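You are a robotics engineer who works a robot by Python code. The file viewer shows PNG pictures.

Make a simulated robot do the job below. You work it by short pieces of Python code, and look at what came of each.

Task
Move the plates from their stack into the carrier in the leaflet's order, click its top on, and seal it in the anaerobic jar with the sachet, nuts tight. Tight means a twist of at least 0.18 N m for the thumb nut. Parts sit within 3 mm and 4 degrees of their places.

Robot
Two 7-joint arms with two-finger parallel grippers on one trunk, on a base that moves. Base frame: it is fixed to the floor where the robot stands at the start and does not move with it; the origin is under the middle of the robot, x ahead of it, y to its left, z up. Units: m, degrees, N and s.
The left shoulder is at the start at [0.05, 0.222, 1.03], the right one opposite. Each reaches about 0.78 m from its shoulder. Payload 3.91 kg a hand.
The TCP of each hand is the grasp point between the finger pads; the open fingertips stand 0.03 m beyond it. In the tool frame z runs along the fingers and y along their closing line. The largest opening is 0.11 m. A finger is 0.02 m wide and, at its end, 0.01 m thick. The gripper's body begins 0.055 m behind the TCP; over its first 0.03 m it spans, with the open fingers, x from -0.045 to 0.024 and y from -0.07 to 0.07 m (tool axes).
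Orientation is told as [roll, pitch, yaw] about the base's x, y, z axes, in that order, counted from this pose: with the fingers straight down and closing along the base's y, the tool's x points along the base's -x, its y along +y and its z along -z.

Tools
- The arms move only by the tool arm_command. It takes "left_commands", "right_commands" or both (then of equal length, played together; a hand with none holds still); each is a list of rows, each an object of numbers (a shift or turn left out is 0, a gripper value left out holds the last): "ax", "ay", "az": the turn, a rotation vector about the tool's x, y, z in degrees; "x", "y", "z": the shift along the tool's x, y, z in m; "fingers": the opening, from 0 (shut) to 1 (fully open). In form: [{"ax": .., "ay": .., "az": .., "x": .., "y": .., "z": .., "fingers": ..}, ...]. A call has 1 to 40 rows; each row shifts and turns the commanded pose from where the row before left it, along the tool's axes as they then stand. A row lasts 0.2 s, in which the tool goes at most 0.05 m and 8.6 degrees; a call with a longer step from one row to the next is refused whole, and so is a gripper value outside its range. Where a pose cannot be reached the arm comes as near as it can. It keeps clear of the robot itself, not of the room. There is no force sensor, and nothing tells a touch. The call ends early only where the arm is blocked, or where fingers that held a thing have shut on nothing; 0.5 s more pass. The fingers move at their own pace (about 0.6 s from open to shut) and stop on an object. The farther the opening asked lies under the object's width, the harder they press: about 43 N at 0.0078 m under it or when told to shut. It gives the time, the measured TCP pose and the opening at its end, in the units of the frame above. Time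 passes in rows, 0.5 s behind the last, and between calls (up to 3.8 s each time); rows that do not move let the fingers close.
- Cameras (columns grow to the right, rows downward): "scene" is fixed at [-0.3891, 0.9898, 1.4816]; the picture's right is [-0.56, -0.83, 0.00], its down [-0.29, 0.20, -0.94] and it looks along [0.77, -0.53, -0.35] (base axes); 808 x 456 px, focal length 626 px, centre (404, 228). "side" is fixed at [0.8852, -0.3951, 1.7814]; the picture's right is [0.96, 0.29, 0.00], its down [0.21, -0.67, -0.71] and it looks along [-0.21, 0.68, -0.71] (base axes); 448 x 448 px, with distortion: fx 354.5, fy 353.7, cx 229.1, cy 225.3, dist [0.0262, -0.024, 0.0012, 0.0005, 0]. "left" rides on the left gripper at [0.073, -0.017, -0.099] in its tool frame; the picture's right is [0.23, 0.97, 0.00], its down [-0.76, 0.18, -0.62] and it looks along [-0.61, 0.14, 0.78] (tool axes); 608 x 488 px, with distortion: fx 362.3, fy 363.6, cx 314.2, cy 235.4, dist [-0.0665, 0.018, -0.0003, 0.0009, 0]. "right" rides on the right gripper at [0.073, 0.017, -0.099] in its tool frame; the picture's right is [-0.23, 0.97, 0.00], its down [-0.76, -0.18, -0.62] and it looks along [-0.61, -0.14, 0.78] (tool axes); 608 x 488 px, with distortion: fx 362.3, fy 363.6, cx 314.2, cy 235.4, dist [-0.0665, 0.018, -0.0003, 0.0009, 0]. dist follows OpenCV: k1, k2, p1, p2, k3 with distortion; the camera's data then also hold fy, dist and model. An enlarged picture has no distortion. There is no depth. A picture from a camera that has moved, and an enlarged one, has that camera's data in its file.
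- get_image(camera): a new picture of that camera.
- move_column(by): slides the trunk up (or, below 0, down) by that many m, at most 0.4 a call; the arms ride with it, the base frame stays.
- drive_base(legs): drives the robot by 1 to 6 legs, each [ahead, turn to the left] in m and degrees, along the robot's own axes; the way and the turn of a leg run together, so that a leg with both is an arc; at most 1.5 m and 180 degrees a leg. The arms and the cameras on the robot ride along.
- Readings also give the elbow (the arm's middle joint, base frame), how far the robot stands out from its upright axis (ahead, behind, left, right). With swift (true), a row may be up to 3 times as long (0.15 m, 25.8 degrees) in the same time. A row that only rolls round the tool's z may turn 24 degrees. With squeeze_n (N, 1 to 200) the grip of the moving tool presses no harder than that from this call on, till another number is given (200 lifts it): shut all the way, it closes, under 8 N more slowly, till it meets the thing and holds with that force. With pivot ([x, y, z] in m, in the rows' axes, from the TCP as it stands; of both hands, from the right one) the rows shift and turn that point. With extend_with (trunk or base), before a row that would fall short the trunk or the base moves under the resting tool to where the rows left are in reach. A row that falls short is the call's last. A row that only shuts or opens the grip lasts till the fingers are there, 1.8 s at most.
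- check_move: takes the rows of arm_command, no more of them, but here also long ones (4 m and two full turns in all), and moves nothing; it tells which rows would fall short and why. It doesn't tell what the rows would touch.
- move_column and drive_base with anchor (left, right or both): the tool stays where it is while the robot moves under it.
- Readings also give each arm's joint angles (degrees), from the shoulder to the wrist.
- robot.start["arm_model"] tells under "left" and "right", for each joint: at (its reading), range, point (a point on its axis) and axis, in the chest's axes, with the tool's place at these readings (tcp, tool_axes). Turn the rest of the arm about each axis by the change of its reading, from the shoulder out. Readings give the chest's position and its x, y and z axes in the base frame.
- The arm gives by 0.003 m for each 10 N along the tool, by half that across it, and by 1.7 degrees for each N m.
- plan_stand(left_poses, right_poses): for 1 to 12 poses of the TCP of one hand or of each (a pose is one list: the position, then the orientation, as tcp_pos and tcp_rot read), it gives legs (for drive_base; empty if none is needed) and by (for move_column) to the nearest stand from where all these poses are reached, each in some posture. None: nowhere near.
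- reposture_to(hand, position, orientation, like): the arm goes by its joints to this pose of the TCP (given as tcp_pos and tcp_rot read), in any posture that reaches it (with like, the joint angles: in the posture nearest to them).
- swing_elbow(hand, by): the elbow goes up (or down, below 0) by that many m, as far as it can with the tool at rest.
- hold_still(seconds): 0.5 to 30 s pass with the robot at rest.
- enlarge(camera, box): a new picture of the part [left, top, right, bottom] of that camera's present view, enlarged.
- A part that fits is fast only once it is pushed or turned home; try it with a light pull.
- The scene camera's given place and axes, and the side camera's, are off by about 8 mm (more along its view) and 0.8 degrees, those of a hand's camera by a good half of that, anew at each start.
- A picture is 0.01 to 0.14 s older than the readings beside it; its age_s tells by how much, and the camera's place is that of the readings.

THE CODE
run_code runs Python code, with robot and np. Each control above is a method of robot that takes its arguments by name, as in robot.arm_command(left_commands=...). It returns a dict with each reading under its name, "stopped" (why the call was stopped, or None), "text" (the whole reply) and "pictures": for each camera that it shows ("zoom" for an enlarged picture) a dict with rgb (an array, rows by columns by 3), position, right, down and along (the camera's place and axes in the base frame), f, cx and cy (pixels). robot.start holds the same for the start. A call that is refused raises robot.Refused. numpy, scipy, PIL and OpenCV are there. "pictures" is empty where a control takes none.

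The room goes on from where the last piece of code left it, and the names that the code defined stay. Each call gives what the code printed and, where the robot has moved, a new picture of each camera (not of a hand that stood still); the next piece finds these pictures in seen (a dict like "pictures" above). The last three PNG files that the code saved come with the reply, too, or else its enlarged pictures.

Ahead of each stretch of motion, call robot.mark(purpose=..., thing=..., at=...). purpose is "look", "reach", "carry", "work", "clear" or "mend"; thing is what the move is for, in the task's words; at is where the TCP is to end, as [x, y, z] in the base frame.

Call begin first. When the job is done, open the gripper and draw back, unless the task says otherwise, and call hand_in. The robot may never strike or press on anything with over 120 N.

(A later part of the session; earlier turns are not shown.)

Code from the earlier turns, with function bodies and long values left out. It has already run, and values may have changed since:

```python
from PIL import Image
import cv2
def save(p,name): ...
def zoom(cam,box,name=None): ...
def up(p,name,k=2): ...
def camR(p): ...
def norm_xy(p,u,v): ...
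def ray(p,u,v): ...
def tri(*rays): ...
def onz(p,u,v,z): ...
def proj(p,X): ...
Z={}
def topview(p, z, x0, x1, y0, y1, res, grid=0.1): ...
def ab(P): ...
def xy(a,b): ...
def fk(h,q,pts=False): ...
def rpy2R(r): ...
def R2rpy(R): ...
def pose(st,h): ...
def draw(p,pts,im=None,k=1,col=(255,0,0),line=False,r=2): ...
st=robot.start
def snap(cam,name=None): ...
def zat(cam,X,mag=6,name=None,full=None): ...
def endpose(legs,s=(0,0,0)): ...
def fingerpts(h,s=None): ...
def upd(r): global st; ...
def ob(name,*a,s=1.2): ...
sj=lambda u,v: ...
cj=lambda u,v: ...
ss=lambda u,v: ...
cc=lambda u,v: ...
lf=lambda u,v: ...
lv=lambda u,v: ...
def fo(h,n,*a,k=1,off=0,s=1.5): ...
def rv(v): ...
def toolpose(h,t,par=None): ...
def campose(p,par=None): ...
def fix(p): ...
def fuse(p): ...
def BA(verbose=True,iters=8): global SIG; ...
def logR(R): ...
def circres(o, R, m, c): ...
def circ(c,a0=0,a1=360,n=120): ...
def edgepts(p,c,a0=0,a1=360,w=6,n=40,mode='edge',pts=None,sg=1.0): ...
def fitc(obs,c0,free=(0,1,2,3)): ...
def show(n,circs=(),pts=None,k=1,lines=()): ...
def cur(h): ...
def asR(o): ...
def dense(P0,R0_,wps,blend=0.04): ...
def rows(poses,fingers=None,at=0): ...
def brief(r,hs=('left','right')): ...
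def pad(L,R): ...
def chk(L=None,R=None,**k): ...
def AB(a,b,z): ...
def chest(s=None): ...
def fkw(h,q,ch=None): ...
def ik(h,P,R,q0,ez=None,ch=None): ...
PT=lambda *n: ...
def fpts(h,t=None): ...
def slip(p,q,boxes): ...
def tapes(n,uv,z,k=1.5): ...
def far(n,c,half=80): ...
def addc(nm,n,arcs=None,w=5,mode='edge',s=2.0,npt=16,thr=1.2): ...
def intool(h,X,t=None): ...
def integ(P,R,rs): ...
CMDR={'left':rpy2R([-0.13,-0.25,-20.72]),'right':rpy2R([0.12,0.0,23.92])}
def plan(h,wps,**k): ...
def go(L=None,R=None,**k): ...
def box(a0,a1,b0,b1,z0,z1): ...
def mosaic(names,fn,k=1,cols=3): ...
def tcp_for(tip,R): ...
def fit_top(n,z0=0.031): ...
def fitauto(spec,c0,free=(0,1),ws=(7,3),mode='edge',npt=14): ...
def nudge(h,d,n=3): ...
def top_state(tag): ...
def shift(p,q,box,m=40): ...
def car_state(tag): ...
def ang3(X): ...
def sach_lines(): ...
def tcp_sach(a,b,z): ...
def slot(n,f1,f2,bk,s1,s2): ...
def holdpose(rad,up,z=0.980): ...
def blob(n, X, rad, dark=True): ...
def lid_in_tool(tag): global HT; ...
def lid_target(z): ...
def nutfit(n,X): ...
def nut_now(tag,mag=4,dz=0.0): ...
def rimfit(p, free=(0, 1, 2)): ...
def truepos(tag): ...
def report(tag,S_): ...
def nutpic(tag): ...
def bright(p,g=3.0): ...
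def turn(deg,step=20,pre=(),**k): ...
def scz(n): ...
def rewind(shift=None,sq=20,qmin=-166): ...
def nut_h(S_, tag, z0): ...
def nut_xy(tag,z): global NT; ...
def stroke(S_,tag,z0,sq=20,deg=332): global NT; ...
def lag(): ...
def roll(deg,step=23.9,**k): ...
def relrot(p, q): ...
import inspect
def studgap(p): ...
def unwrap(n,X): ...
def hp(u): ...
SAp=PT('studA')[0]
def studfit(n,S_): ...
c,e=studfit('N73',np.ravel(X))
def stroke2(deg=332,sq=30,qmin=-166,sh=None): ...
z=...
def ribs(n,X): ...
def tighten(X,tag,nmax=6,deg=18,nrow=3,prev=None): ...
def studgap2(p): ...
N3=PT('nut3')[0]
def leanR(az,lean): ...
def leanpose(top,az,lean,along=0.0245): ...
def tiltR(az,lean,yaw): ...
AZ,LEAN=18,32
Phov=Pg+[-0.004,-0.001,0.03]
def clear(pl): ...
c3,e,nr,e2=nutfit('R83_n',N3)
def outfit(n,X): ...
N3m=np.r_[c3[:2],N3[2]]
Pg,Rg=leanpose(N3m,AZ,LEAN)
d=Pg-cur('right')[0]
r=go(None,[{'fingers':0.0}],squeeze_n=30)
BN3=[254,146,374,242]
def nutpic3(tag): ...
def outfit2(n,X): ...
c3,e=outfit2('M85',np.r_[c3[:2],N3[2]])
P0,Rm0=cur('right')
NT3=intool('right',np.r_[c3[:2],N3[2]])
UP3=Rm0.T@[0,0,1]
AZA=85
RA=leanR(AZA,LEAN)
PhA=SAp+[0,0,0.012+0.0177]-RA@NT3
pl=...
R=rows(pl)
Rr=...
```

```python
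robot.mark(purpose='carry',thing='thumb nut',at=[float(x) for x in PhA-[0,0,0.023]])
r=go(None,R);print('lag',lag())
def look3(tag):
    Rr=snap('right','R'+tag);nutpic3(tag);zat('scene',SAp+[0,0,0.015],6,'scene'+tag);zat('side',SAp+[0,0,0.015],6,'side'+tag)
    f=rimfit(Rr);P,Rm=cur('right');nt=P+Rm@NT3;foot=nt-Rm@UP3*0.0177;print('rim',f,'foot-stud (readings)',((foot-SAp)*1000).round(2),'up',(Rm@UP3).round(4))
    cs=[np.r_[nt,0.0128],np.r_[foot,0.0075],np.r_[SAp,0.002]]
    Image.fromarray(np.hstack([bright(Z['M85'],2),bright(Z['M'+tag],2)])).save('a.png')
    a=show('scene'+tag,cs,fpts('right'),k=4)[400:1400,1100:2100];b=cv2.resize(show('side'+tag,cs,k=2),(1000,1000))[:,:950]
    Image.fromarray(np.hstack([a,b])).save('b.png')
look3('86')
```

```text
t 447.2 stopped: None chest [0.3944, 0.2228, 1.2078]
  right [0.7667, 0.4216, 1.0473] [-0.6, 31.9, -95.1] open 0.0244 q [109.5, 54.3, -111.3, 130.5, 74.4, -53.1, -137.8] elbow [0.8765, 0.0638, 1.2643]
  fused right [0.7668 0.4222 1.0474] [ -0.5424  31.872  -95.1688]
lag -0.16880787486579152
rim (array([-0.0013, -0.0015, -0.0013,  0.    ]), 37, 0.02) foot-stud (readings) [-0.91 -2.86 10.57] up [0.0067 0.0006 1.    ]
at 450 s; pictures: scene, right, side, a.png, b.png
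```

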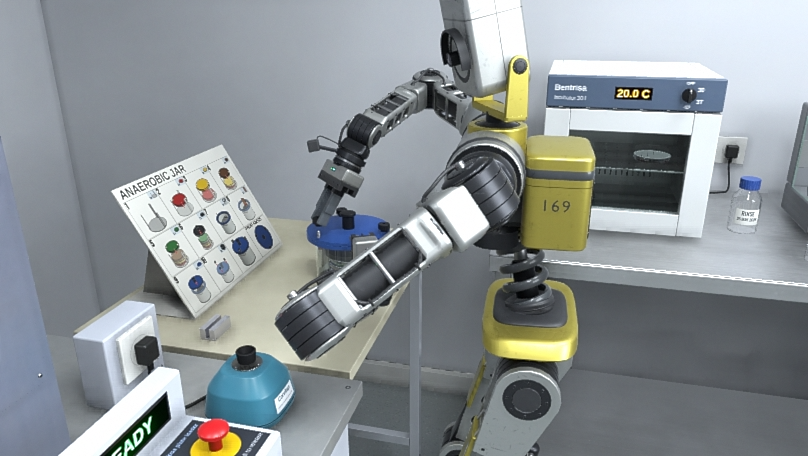

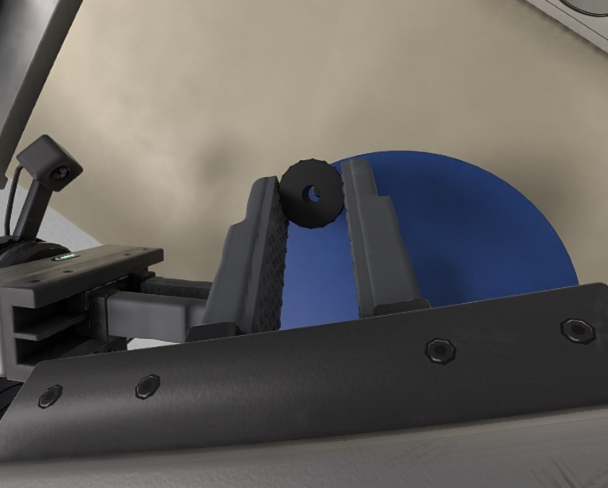

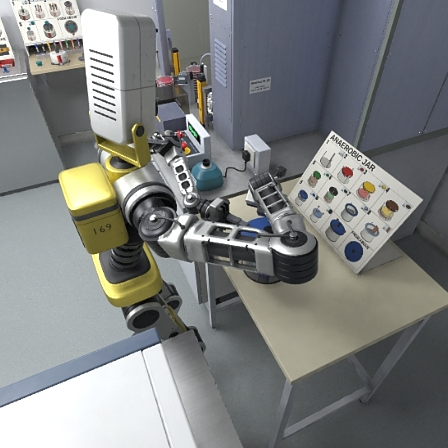

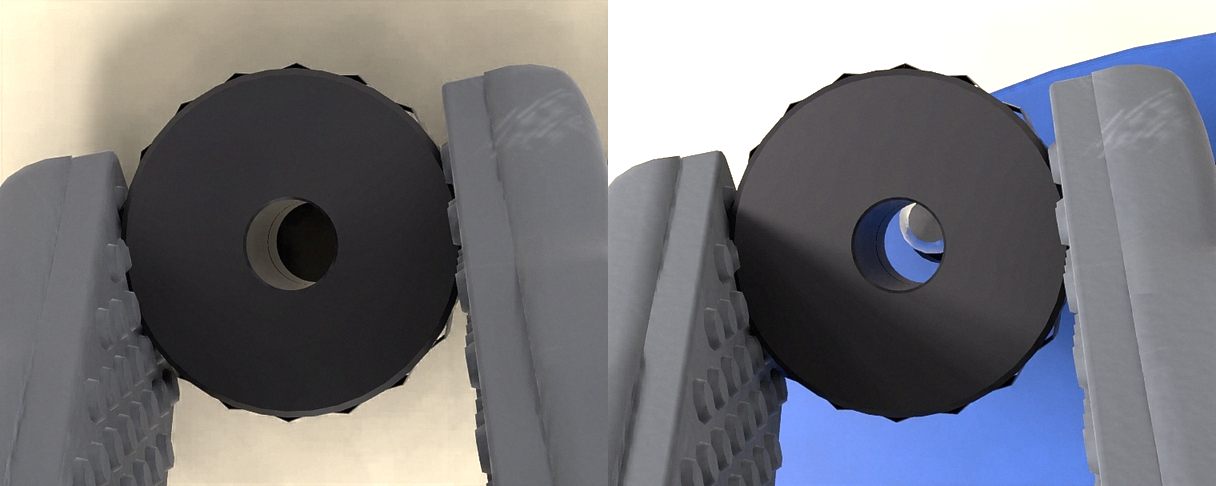

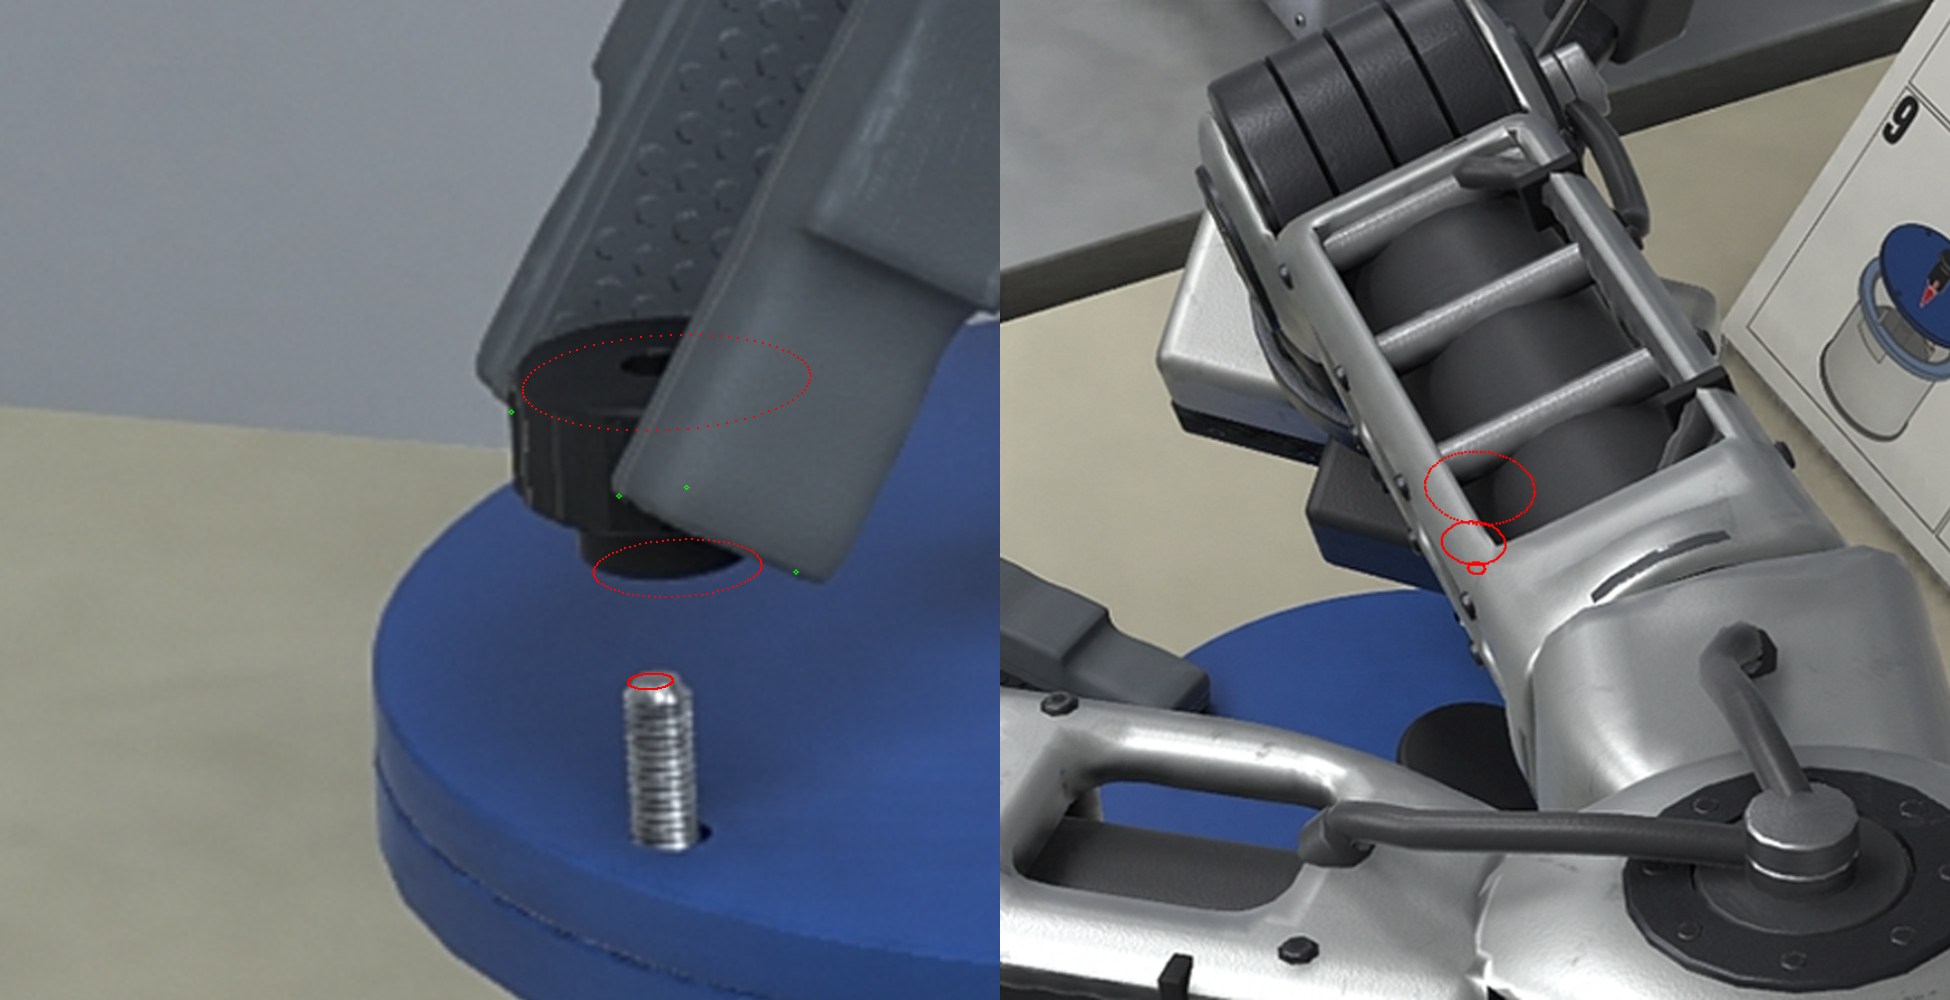

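```python
Image.fromarray(cv2.resize(bright(Z['M86'],1.6)[184:304,235:355],None,fx=8,fy=8,interpolation=cv2.INTER_CUBIC)).save('c.png')
q=fix('M86');P,Rm=cur('right');nt=P+Rm@NT3
top=onz(q,290.3,244.5,nt[2]);ft=onz(q,317.5,243,nt[2]-0.0177);sd=onz(q,319.5,220.5,nt[2]-0.0177-0.012)
print(top,ft,sd,(sd-ft)*1000)
d=sd-ft;assert np.linalg.norm(d[:2])<0.004
r=go(None,nudge('right',[d[0]*0.9,d[1]*0.9,-0.009],3))
look3('87')
Image.fromarray(np.hstack([cv2.resize(bright(Z[k],1.6)[184:304,235:355],None,fx=8,fy=8,interpolation=cv2.INTER_CUBIC) for k in('M86','M87')])).save('a.png')
```

```text
[0.7676 0.4357 1.0331] [0.7677 0.4356 1.0154] [0.767  0.4377 1.0034] [ -0.6245   2.1093 -12.    ]
t 453.3 stopped: None chest [0.3943, 0.2229, 1.2078]
  right [0.7659, 0.4246, 1.0404] [-0.4, 31.9, -95.2] open 0.0244 q [108.2, 53.6, -111.7, 130.2, 72.4, -52.5, -136.6] elbow [0.88, 0.0672, 1.2623]
  fused right [0.7659 0.4249 1.0398] [ -0.4293  31.8814 -95.1985]
rim (array([-0.0012, -0.0008, -0.0001,  0.    ]), 36, 0.0) foot-stud (readings) [-1.79 -0.2   3.  ] up [0.0051 0.0006 1.    ]
at 456 s; pictures: scene, right, side, c.png, b.png, a.png
```

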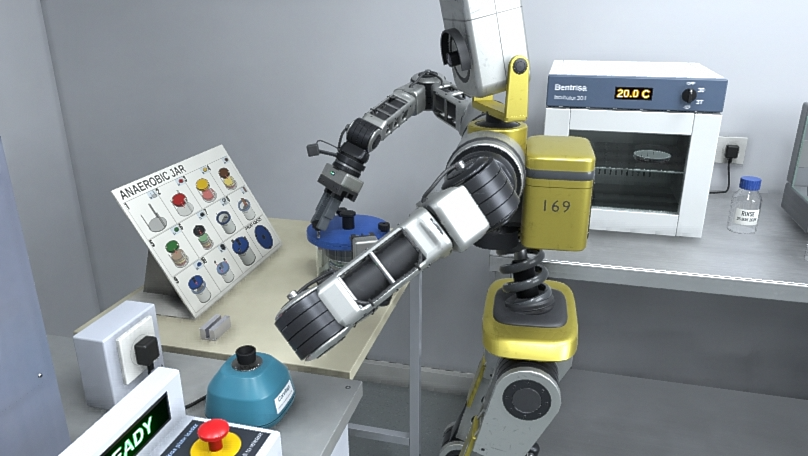

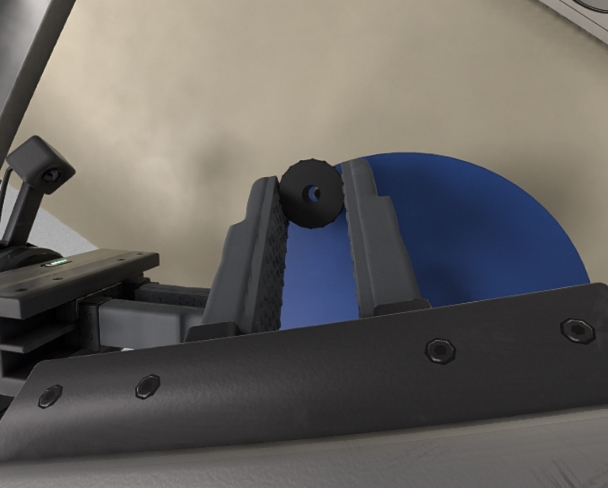

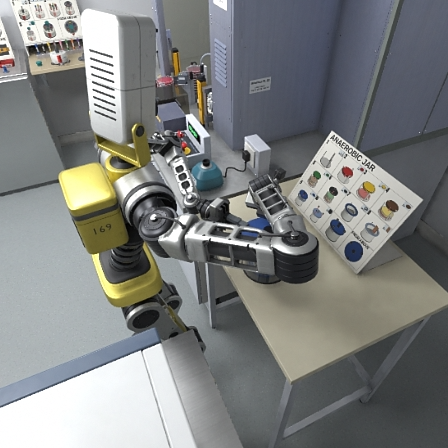

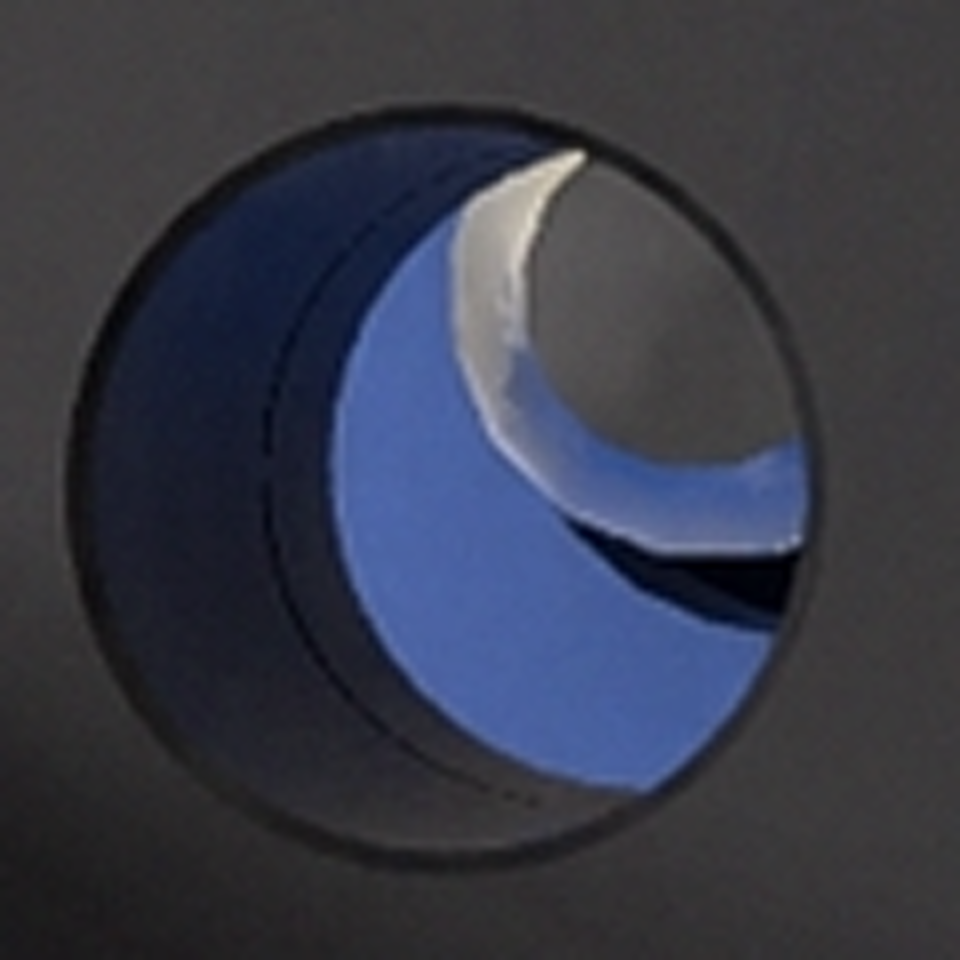

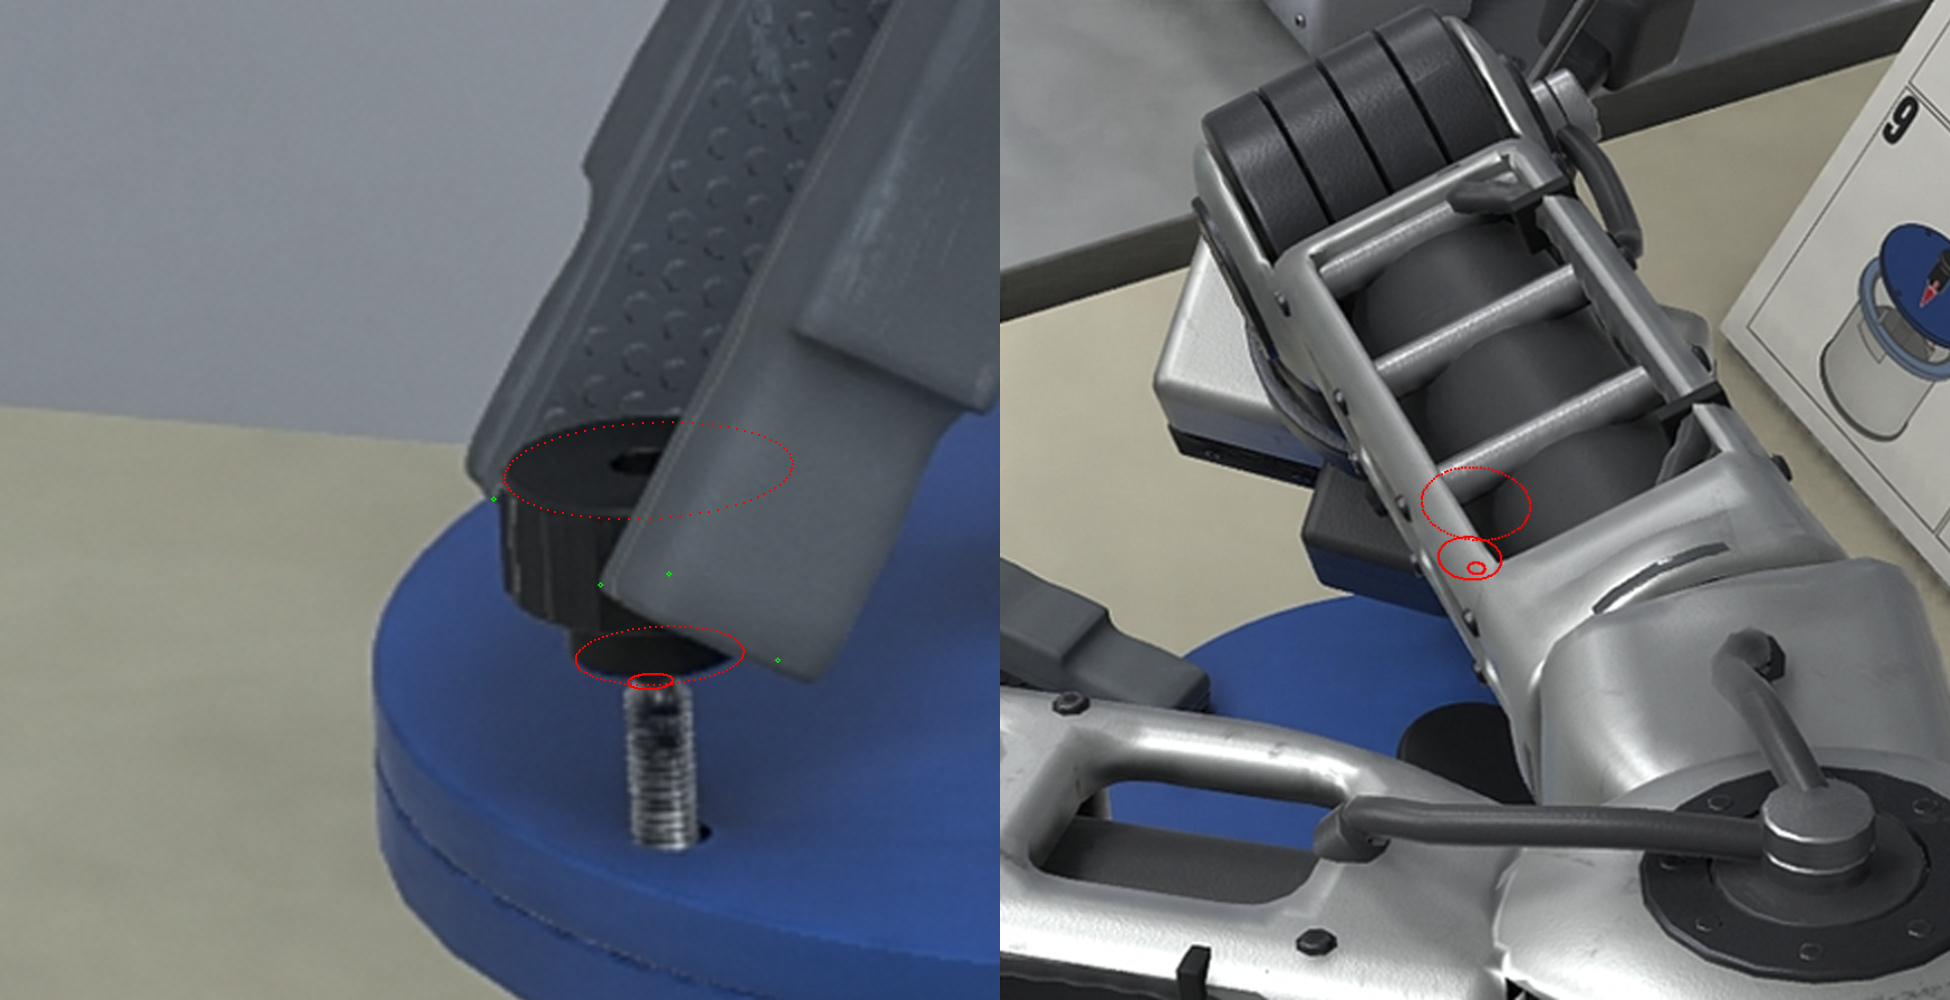

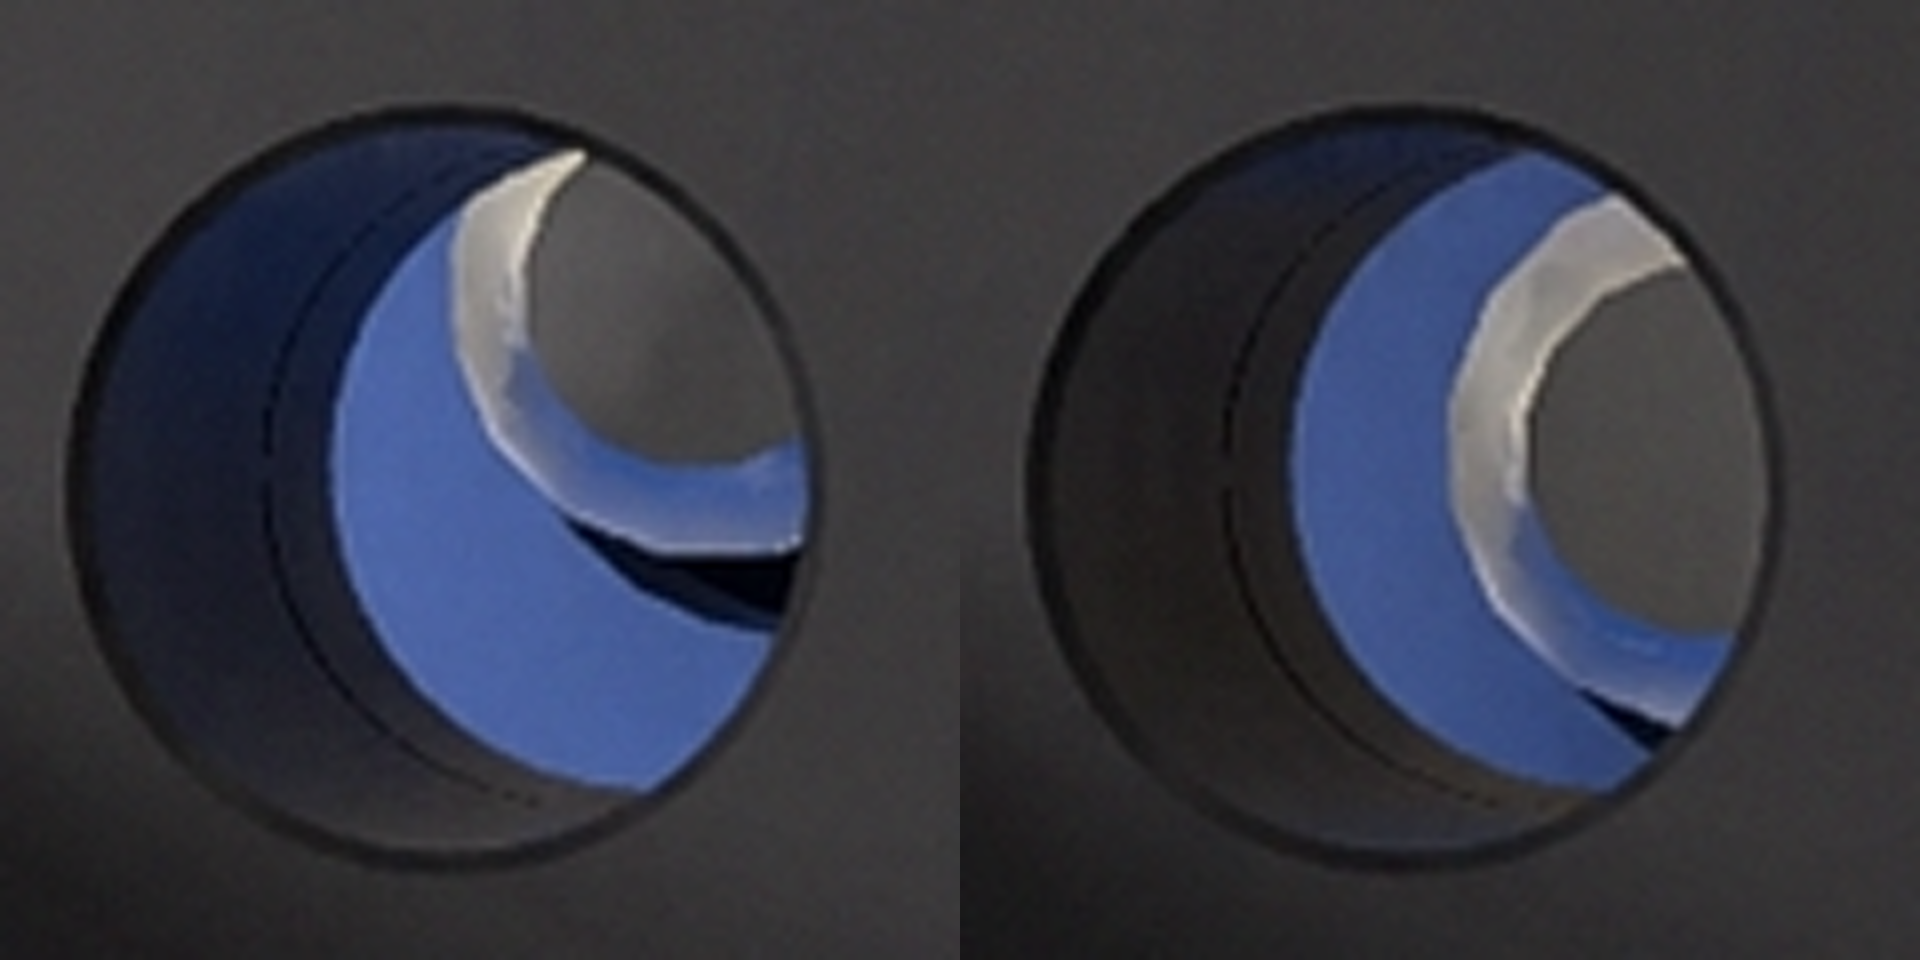

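```python
q=fix('M87');P,Rm=cur('right');nt=P+Rm@NT3
ft=onz(q,318.1,241.5,nt[2]-0.0177);sd=onz(q,329.4,240,nt[2]-0.0177-0.0038);d=sd-ft;print(d*1000,sd)
dz=[0,-0.002,-0.005,-0.009,-0.0128,-0.0148]
R=rows([(P+np.r_[d[:2]*(i>0),z_],CMDR['right']) for i,z_ in enumerate(dz)])
r=go(None,R);look3('88')
SAs=SAp+[-0.0003,-0.0003,0];print(nut_h(SAs,'88h',1.012))
```

```text
[ 0.564 -0.076 -3.8  ] [0.7674 0.4383 1.0041]
t 459.5 stopped: None chest [0.3944, 0.2228, 1.2078]
  right [0.7678, 0.4241, 1.0272] [-0.4, 31.8, -95.2] open 0.0244 q [106.2, 53.5, -112.6, 130.0, 69.3, -51.5, -135.6] elbow [0.8786, 0.0705, 1.2527]
  fused right [0.7671 0.4248 1.0269] [ -0.4854  31.8134 -95.2245]
rim (array([-0.0008, -0.0008,  0.0014,  0.    ]), 35, 0.01) foot-stud (readings) [-0.53 -0.3  -9.9 ] up [0.006  0.0017 1.    ]
1.0120500000000001
at 464 s; pictures: scene, right, side, a.png, b.png
```

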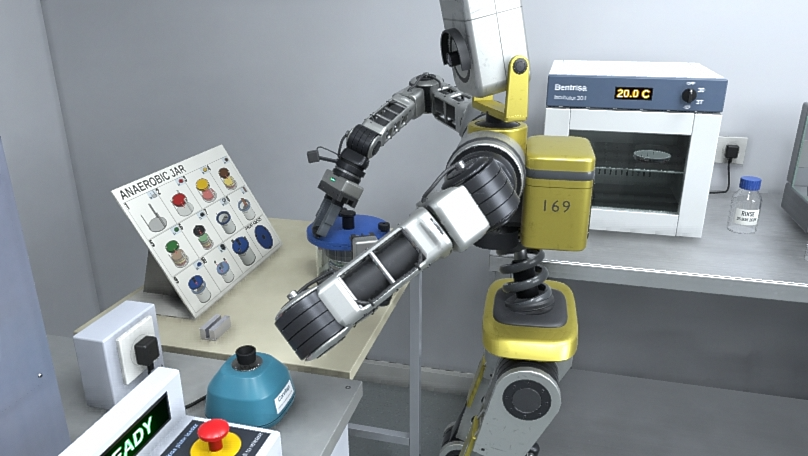

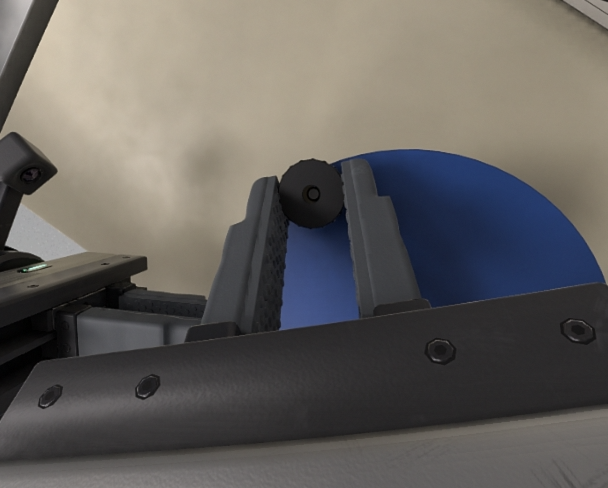

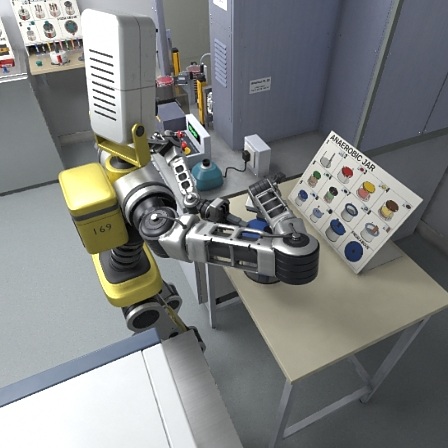

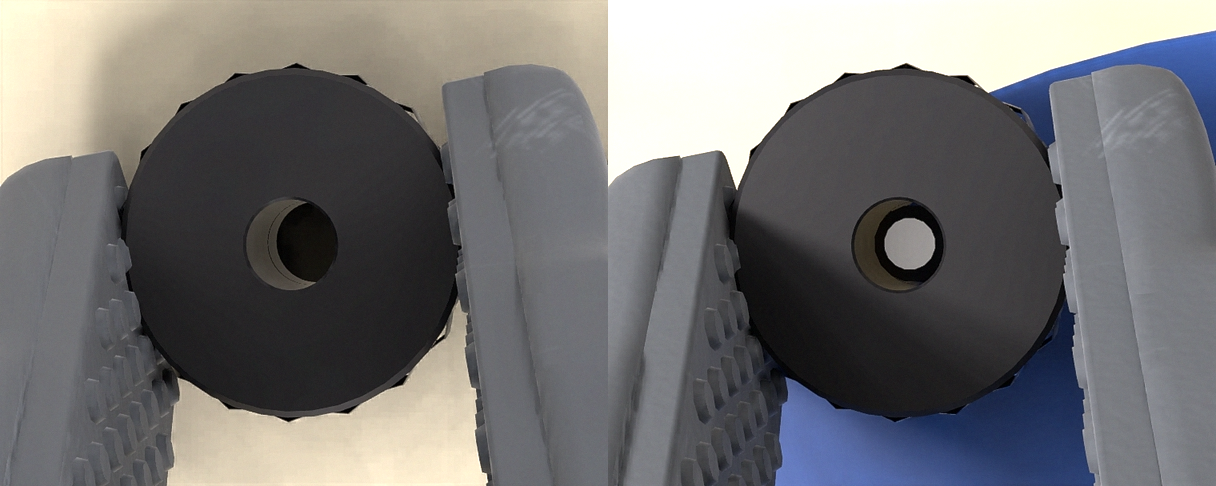

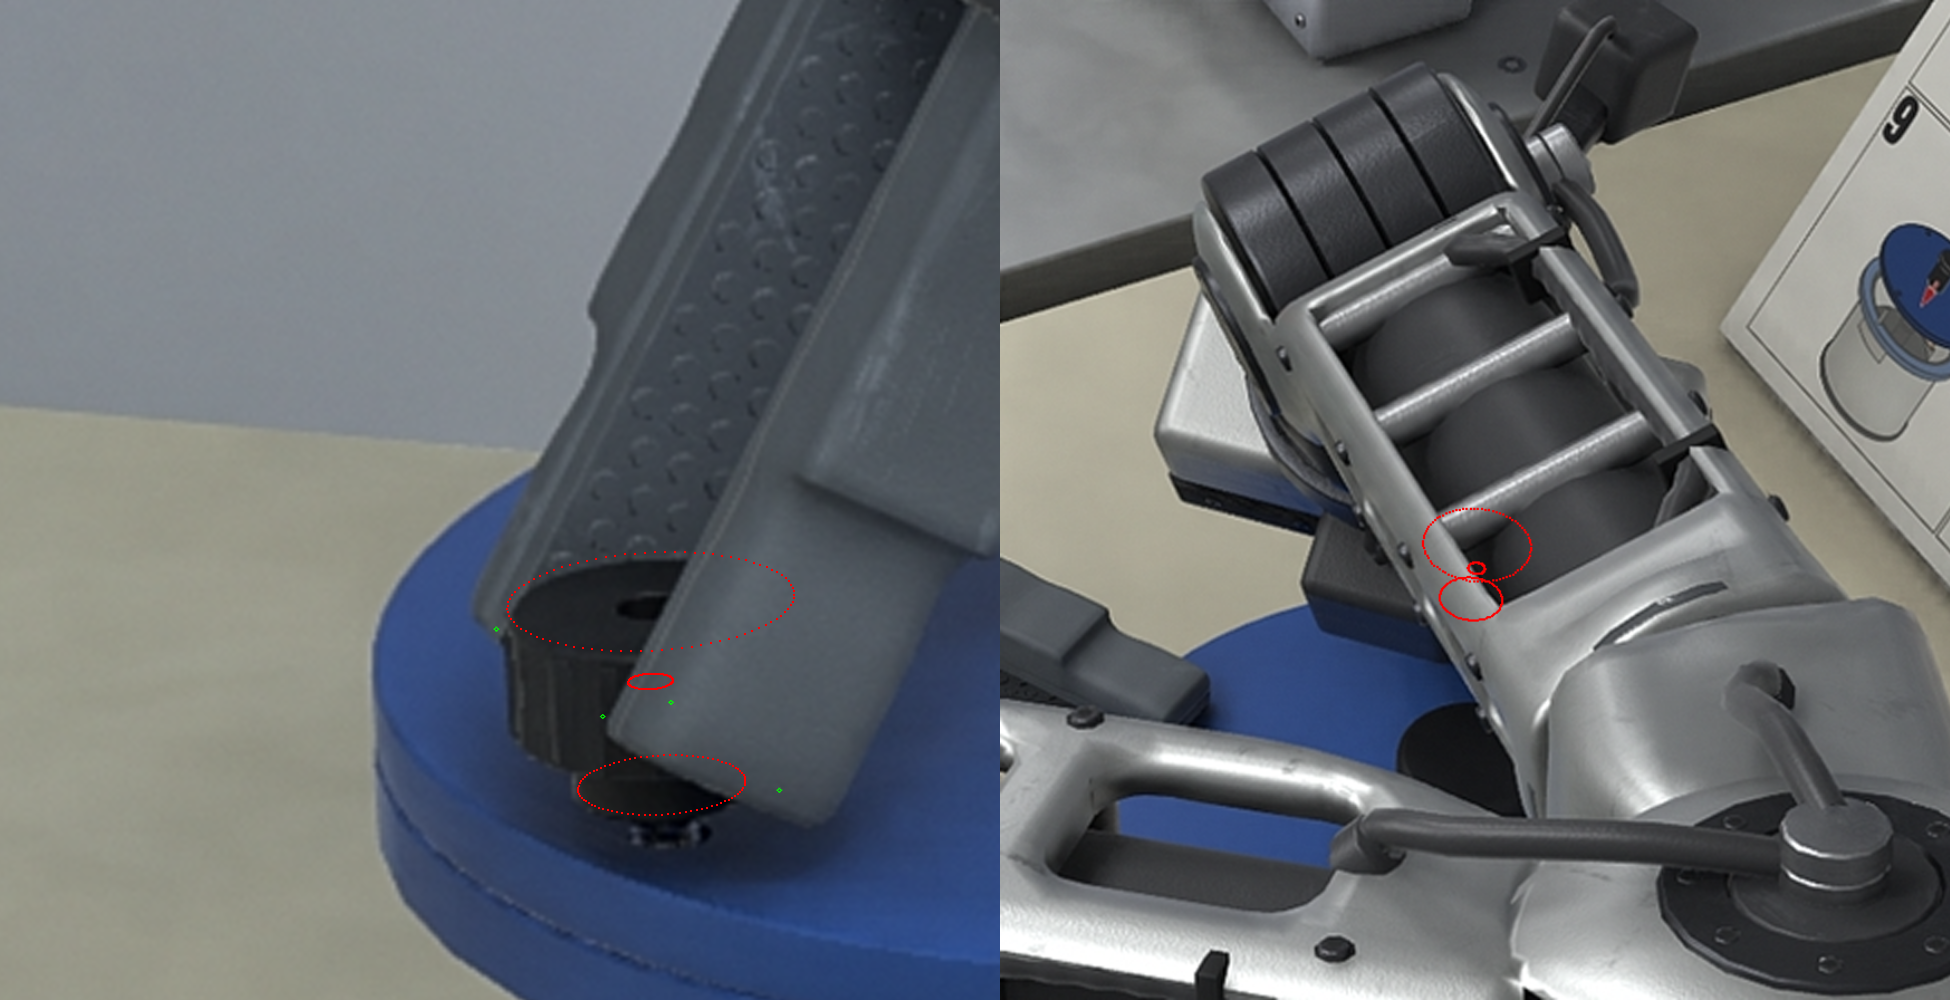

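```python
P,Rm=cur('right');nt=P+Rm@NT3;print(nt)
for yw in(265,275,285):
    s,e=ik('right',np.r_[nt[:2],1.026],rpy2R([0,0,yw]),np.array(st['right_joint angles']),1.26);print(yw,s.round(0),e)
s,e=ik('right',np.r_[nt[:2],1.026],rpy2R([0,0,265]),np.array(st['right_joint angles']),1.26);YW=265+(s[6]+158)
mid=nt-[0,0,0.006];n=6;ss=(1-np.cos(np.linspace(0,np.pi,n+1)))/2*0.6+np.linspace(0,1,n+1)*0.4
R0=CMDR['right'];R1=rpy2R([0,0,YW]);m0=R0.T@(mid-P);m1=np.array([0,0,0.0212])
pl=[]
for x in ss:
    Rr=R0@rv(x*logR(R0.T@R1));pl.append((mid-Rr@(m0+(m1-m0)*x),Rr))
R=[{'fingers':0.35}]+rows(pl);print(YW,pl[-1][0],max(np.linalg.norm([q_.get(k,0) for k in('ax','ay','az')]) for q_ in R))
c_=chk(None,R);assert 'short' not in c_['text']
robot.mark(purpose='reach',thing='thumb nut',at=[float(x) for x in pl[-1][0]])
r=go(None,R);print('lag',lag())
z=nut_h(SAs,'89',1.012);print('top',z);nutpic('89');c,e,nr,e2=nutfit('N89',np.r_[nt[:2],z]);print(c,e,nr,intool('right',c[:3]),rimfit(snap('right','R89')))
Image.fromarray(np.hstack([bright(dict(rgb=show('N89',[c])),2),bright(Z['N75'],2)])).save('a.png')
Image.fromarray(show('scene89',[np.r_[SAs[:2],z,0.0128]],fpts('right'),k=2)).save('b.png')
```

```text
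[0.7677 0.4383 1.0127]
265 [ 103.   34. -104.  106.   98.  -81. -150.] 5.291674795238908e-07
275 [ 103.   34. -104.  106.   98.  -81. -160.] 5.746371718848988e-07
285 [ 103.   34. -104.  106.   98.  -81. -170.] 6.271093352752133e-07
273.2627077825873 [0.7565 0.4387 1.0247] 18.793080174849493
every row is in reach
Traceback (most recent call last):
  File "code106", line 14, in <module>
    r=go(None,R);print('lag',lag())
  File "code35", line 14, in go
    r=_go(L,R,**k)
  File "code17", line 51, in go
    r=upd(robot.arm_command(**pad(L,R),**k));LOG.append((L,R,k,r['t'],r['text']))
          ~~~~~~~~~~~~~~~~~^^^^^^^^^^^^^^^^
Refused: row 2 steps farther than a row can; nothing moved
at 467 s; pictures: scene, side
```

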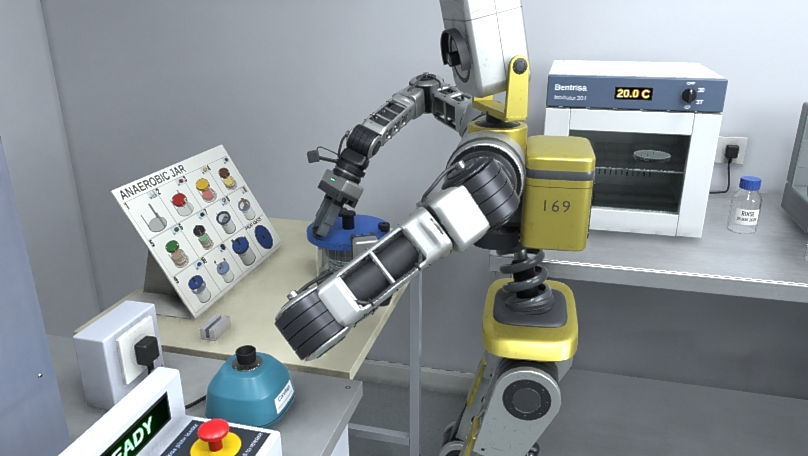

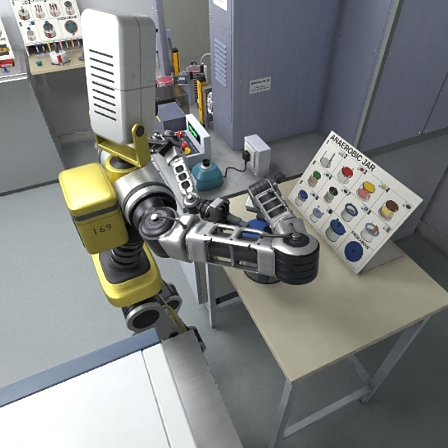

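```python
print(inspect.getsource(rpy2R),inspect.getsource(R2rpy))
import types
def allnames(co):
    s=set(co.co_names)
    for k in co.co_consts:
        if isinstance(k,types.CodeType): s|=allnames(k)
    return s
mine={'R0','R1','m0','m1','n','s','ss','mid','x','c','e','d','q','P','Rm','U','o','ph','names','top','ft','sd','dz','z','R','pl','nt','q0','qq','az','lean','low','BODY','LF','clear','AZ','LEAN','Pg','Rg','RA','Rt','Ph','N2','N3','XB','XC','cs','f','g','k','i','X','foot','ribs','tags','Rr','P0','P_','R_'}
for k_,f_ in list(globals().items()):
    if isinstance(f_,types.FunctionType) and f_.__globals__ is globals():
        u_=allnames(f_.__code__)&mine
        if u_: print(k_,u_)
```

```text
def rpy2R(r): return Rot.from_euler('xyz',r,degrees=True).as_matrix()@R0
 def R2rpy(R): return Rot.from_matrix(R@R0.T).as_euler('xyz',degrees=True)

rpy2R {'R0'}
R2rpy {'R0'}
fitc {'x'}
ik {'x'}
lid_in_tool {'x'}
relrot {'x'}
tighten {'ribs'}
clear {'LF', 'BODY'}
at 467 s; pictures: none, as the robot has not moved
```

```python
R0=np.diag([-1.0,1.0,-1.0])
print(R2rpy(CMDR['right']),R2rpy(cur('right')[1]));assert abs(R2rpy(cur('right')[1])[1]-31.8)<0.2
Ra_=CMDR['right'];Rb_=rpy2R([0,0,YW]);m0=Ra_.T@(mid-P)
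pl=[]
for x in ss:
    Rr=Ra_@rv(x*logR(Ra_.T@Rb_));pl.append((mid-Rr@(m0+(m1-m0)*x),Rr))
R=[{'fingers':0.35}]+rows(pl);print(YW,pl[-1][0],max(np.linalg.norm([q_.get(k,0) for k in('ax','ay','az')]) for q_ in R))
assert np.linalg.norm(pl[-1][0][:2]-nt[:2])<1e-4 and 1.026<pl[-1][0][2]<1.029
c_=chk(None,R);assert 'short' not in c_['text']
robot.mark(purpose='reach',thing='thumb nut',at=[float(x) for x in pl[-1][0]])
r=go(None,R);print('lag',lag())
z=nut_h(SAs,'89',1.012);print('top',z);nutpic('89');c,e,nr,e2=nutfit('N89',np.r_[nt[:2],z]);print(c,e,nr,intool('right',c[:3]),rimfit(snap('right','R89')))
Image.fromarray(np.hstack([bright(dict(rgb=show('N89',[c])),2),bright(Z['N75'],2)])).save('a.png')
Image.fromarray(show('scene89',[np.r_[SAs[:2],z,0.0128]],fpts('right'),k=2)).save('b.png')
```

```text
[ -0.  32. -95.] [ -0.4854  31.8134 -95.2245]
273.2627077825873 [0.7677 0.4383 1.0279] 7.154882493941392
every row is in reach
t 471.7 stopped: None chest [0.3944, 0.2228, 1.2076]
  right [0.7686, 0.4377, 1.0283] [-0.1, 0.0, -86.7] open 0.0387 q [109.9, 32.1, -112.6, 106.2, 103.4, -74.5, -159.5] elbow [0.8618, 0.1757, 1.2903]
  fused right [0.7683 0.4383 1.0272] [ -0.0449   0.0519 -86.6854]
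lag 0.05193146661810033
top 1.0118
[0.7681 0.4379 1.0118 0.0034] 0.4 0.012825605927373253 [-0.0004 -0.0002  0.0154] (array([-0.0005, -0.0005,  0.001 ,  0.    ]), 32, 0.01)
at 474 s; pictures: scene, right, side, a.png, b.png
```

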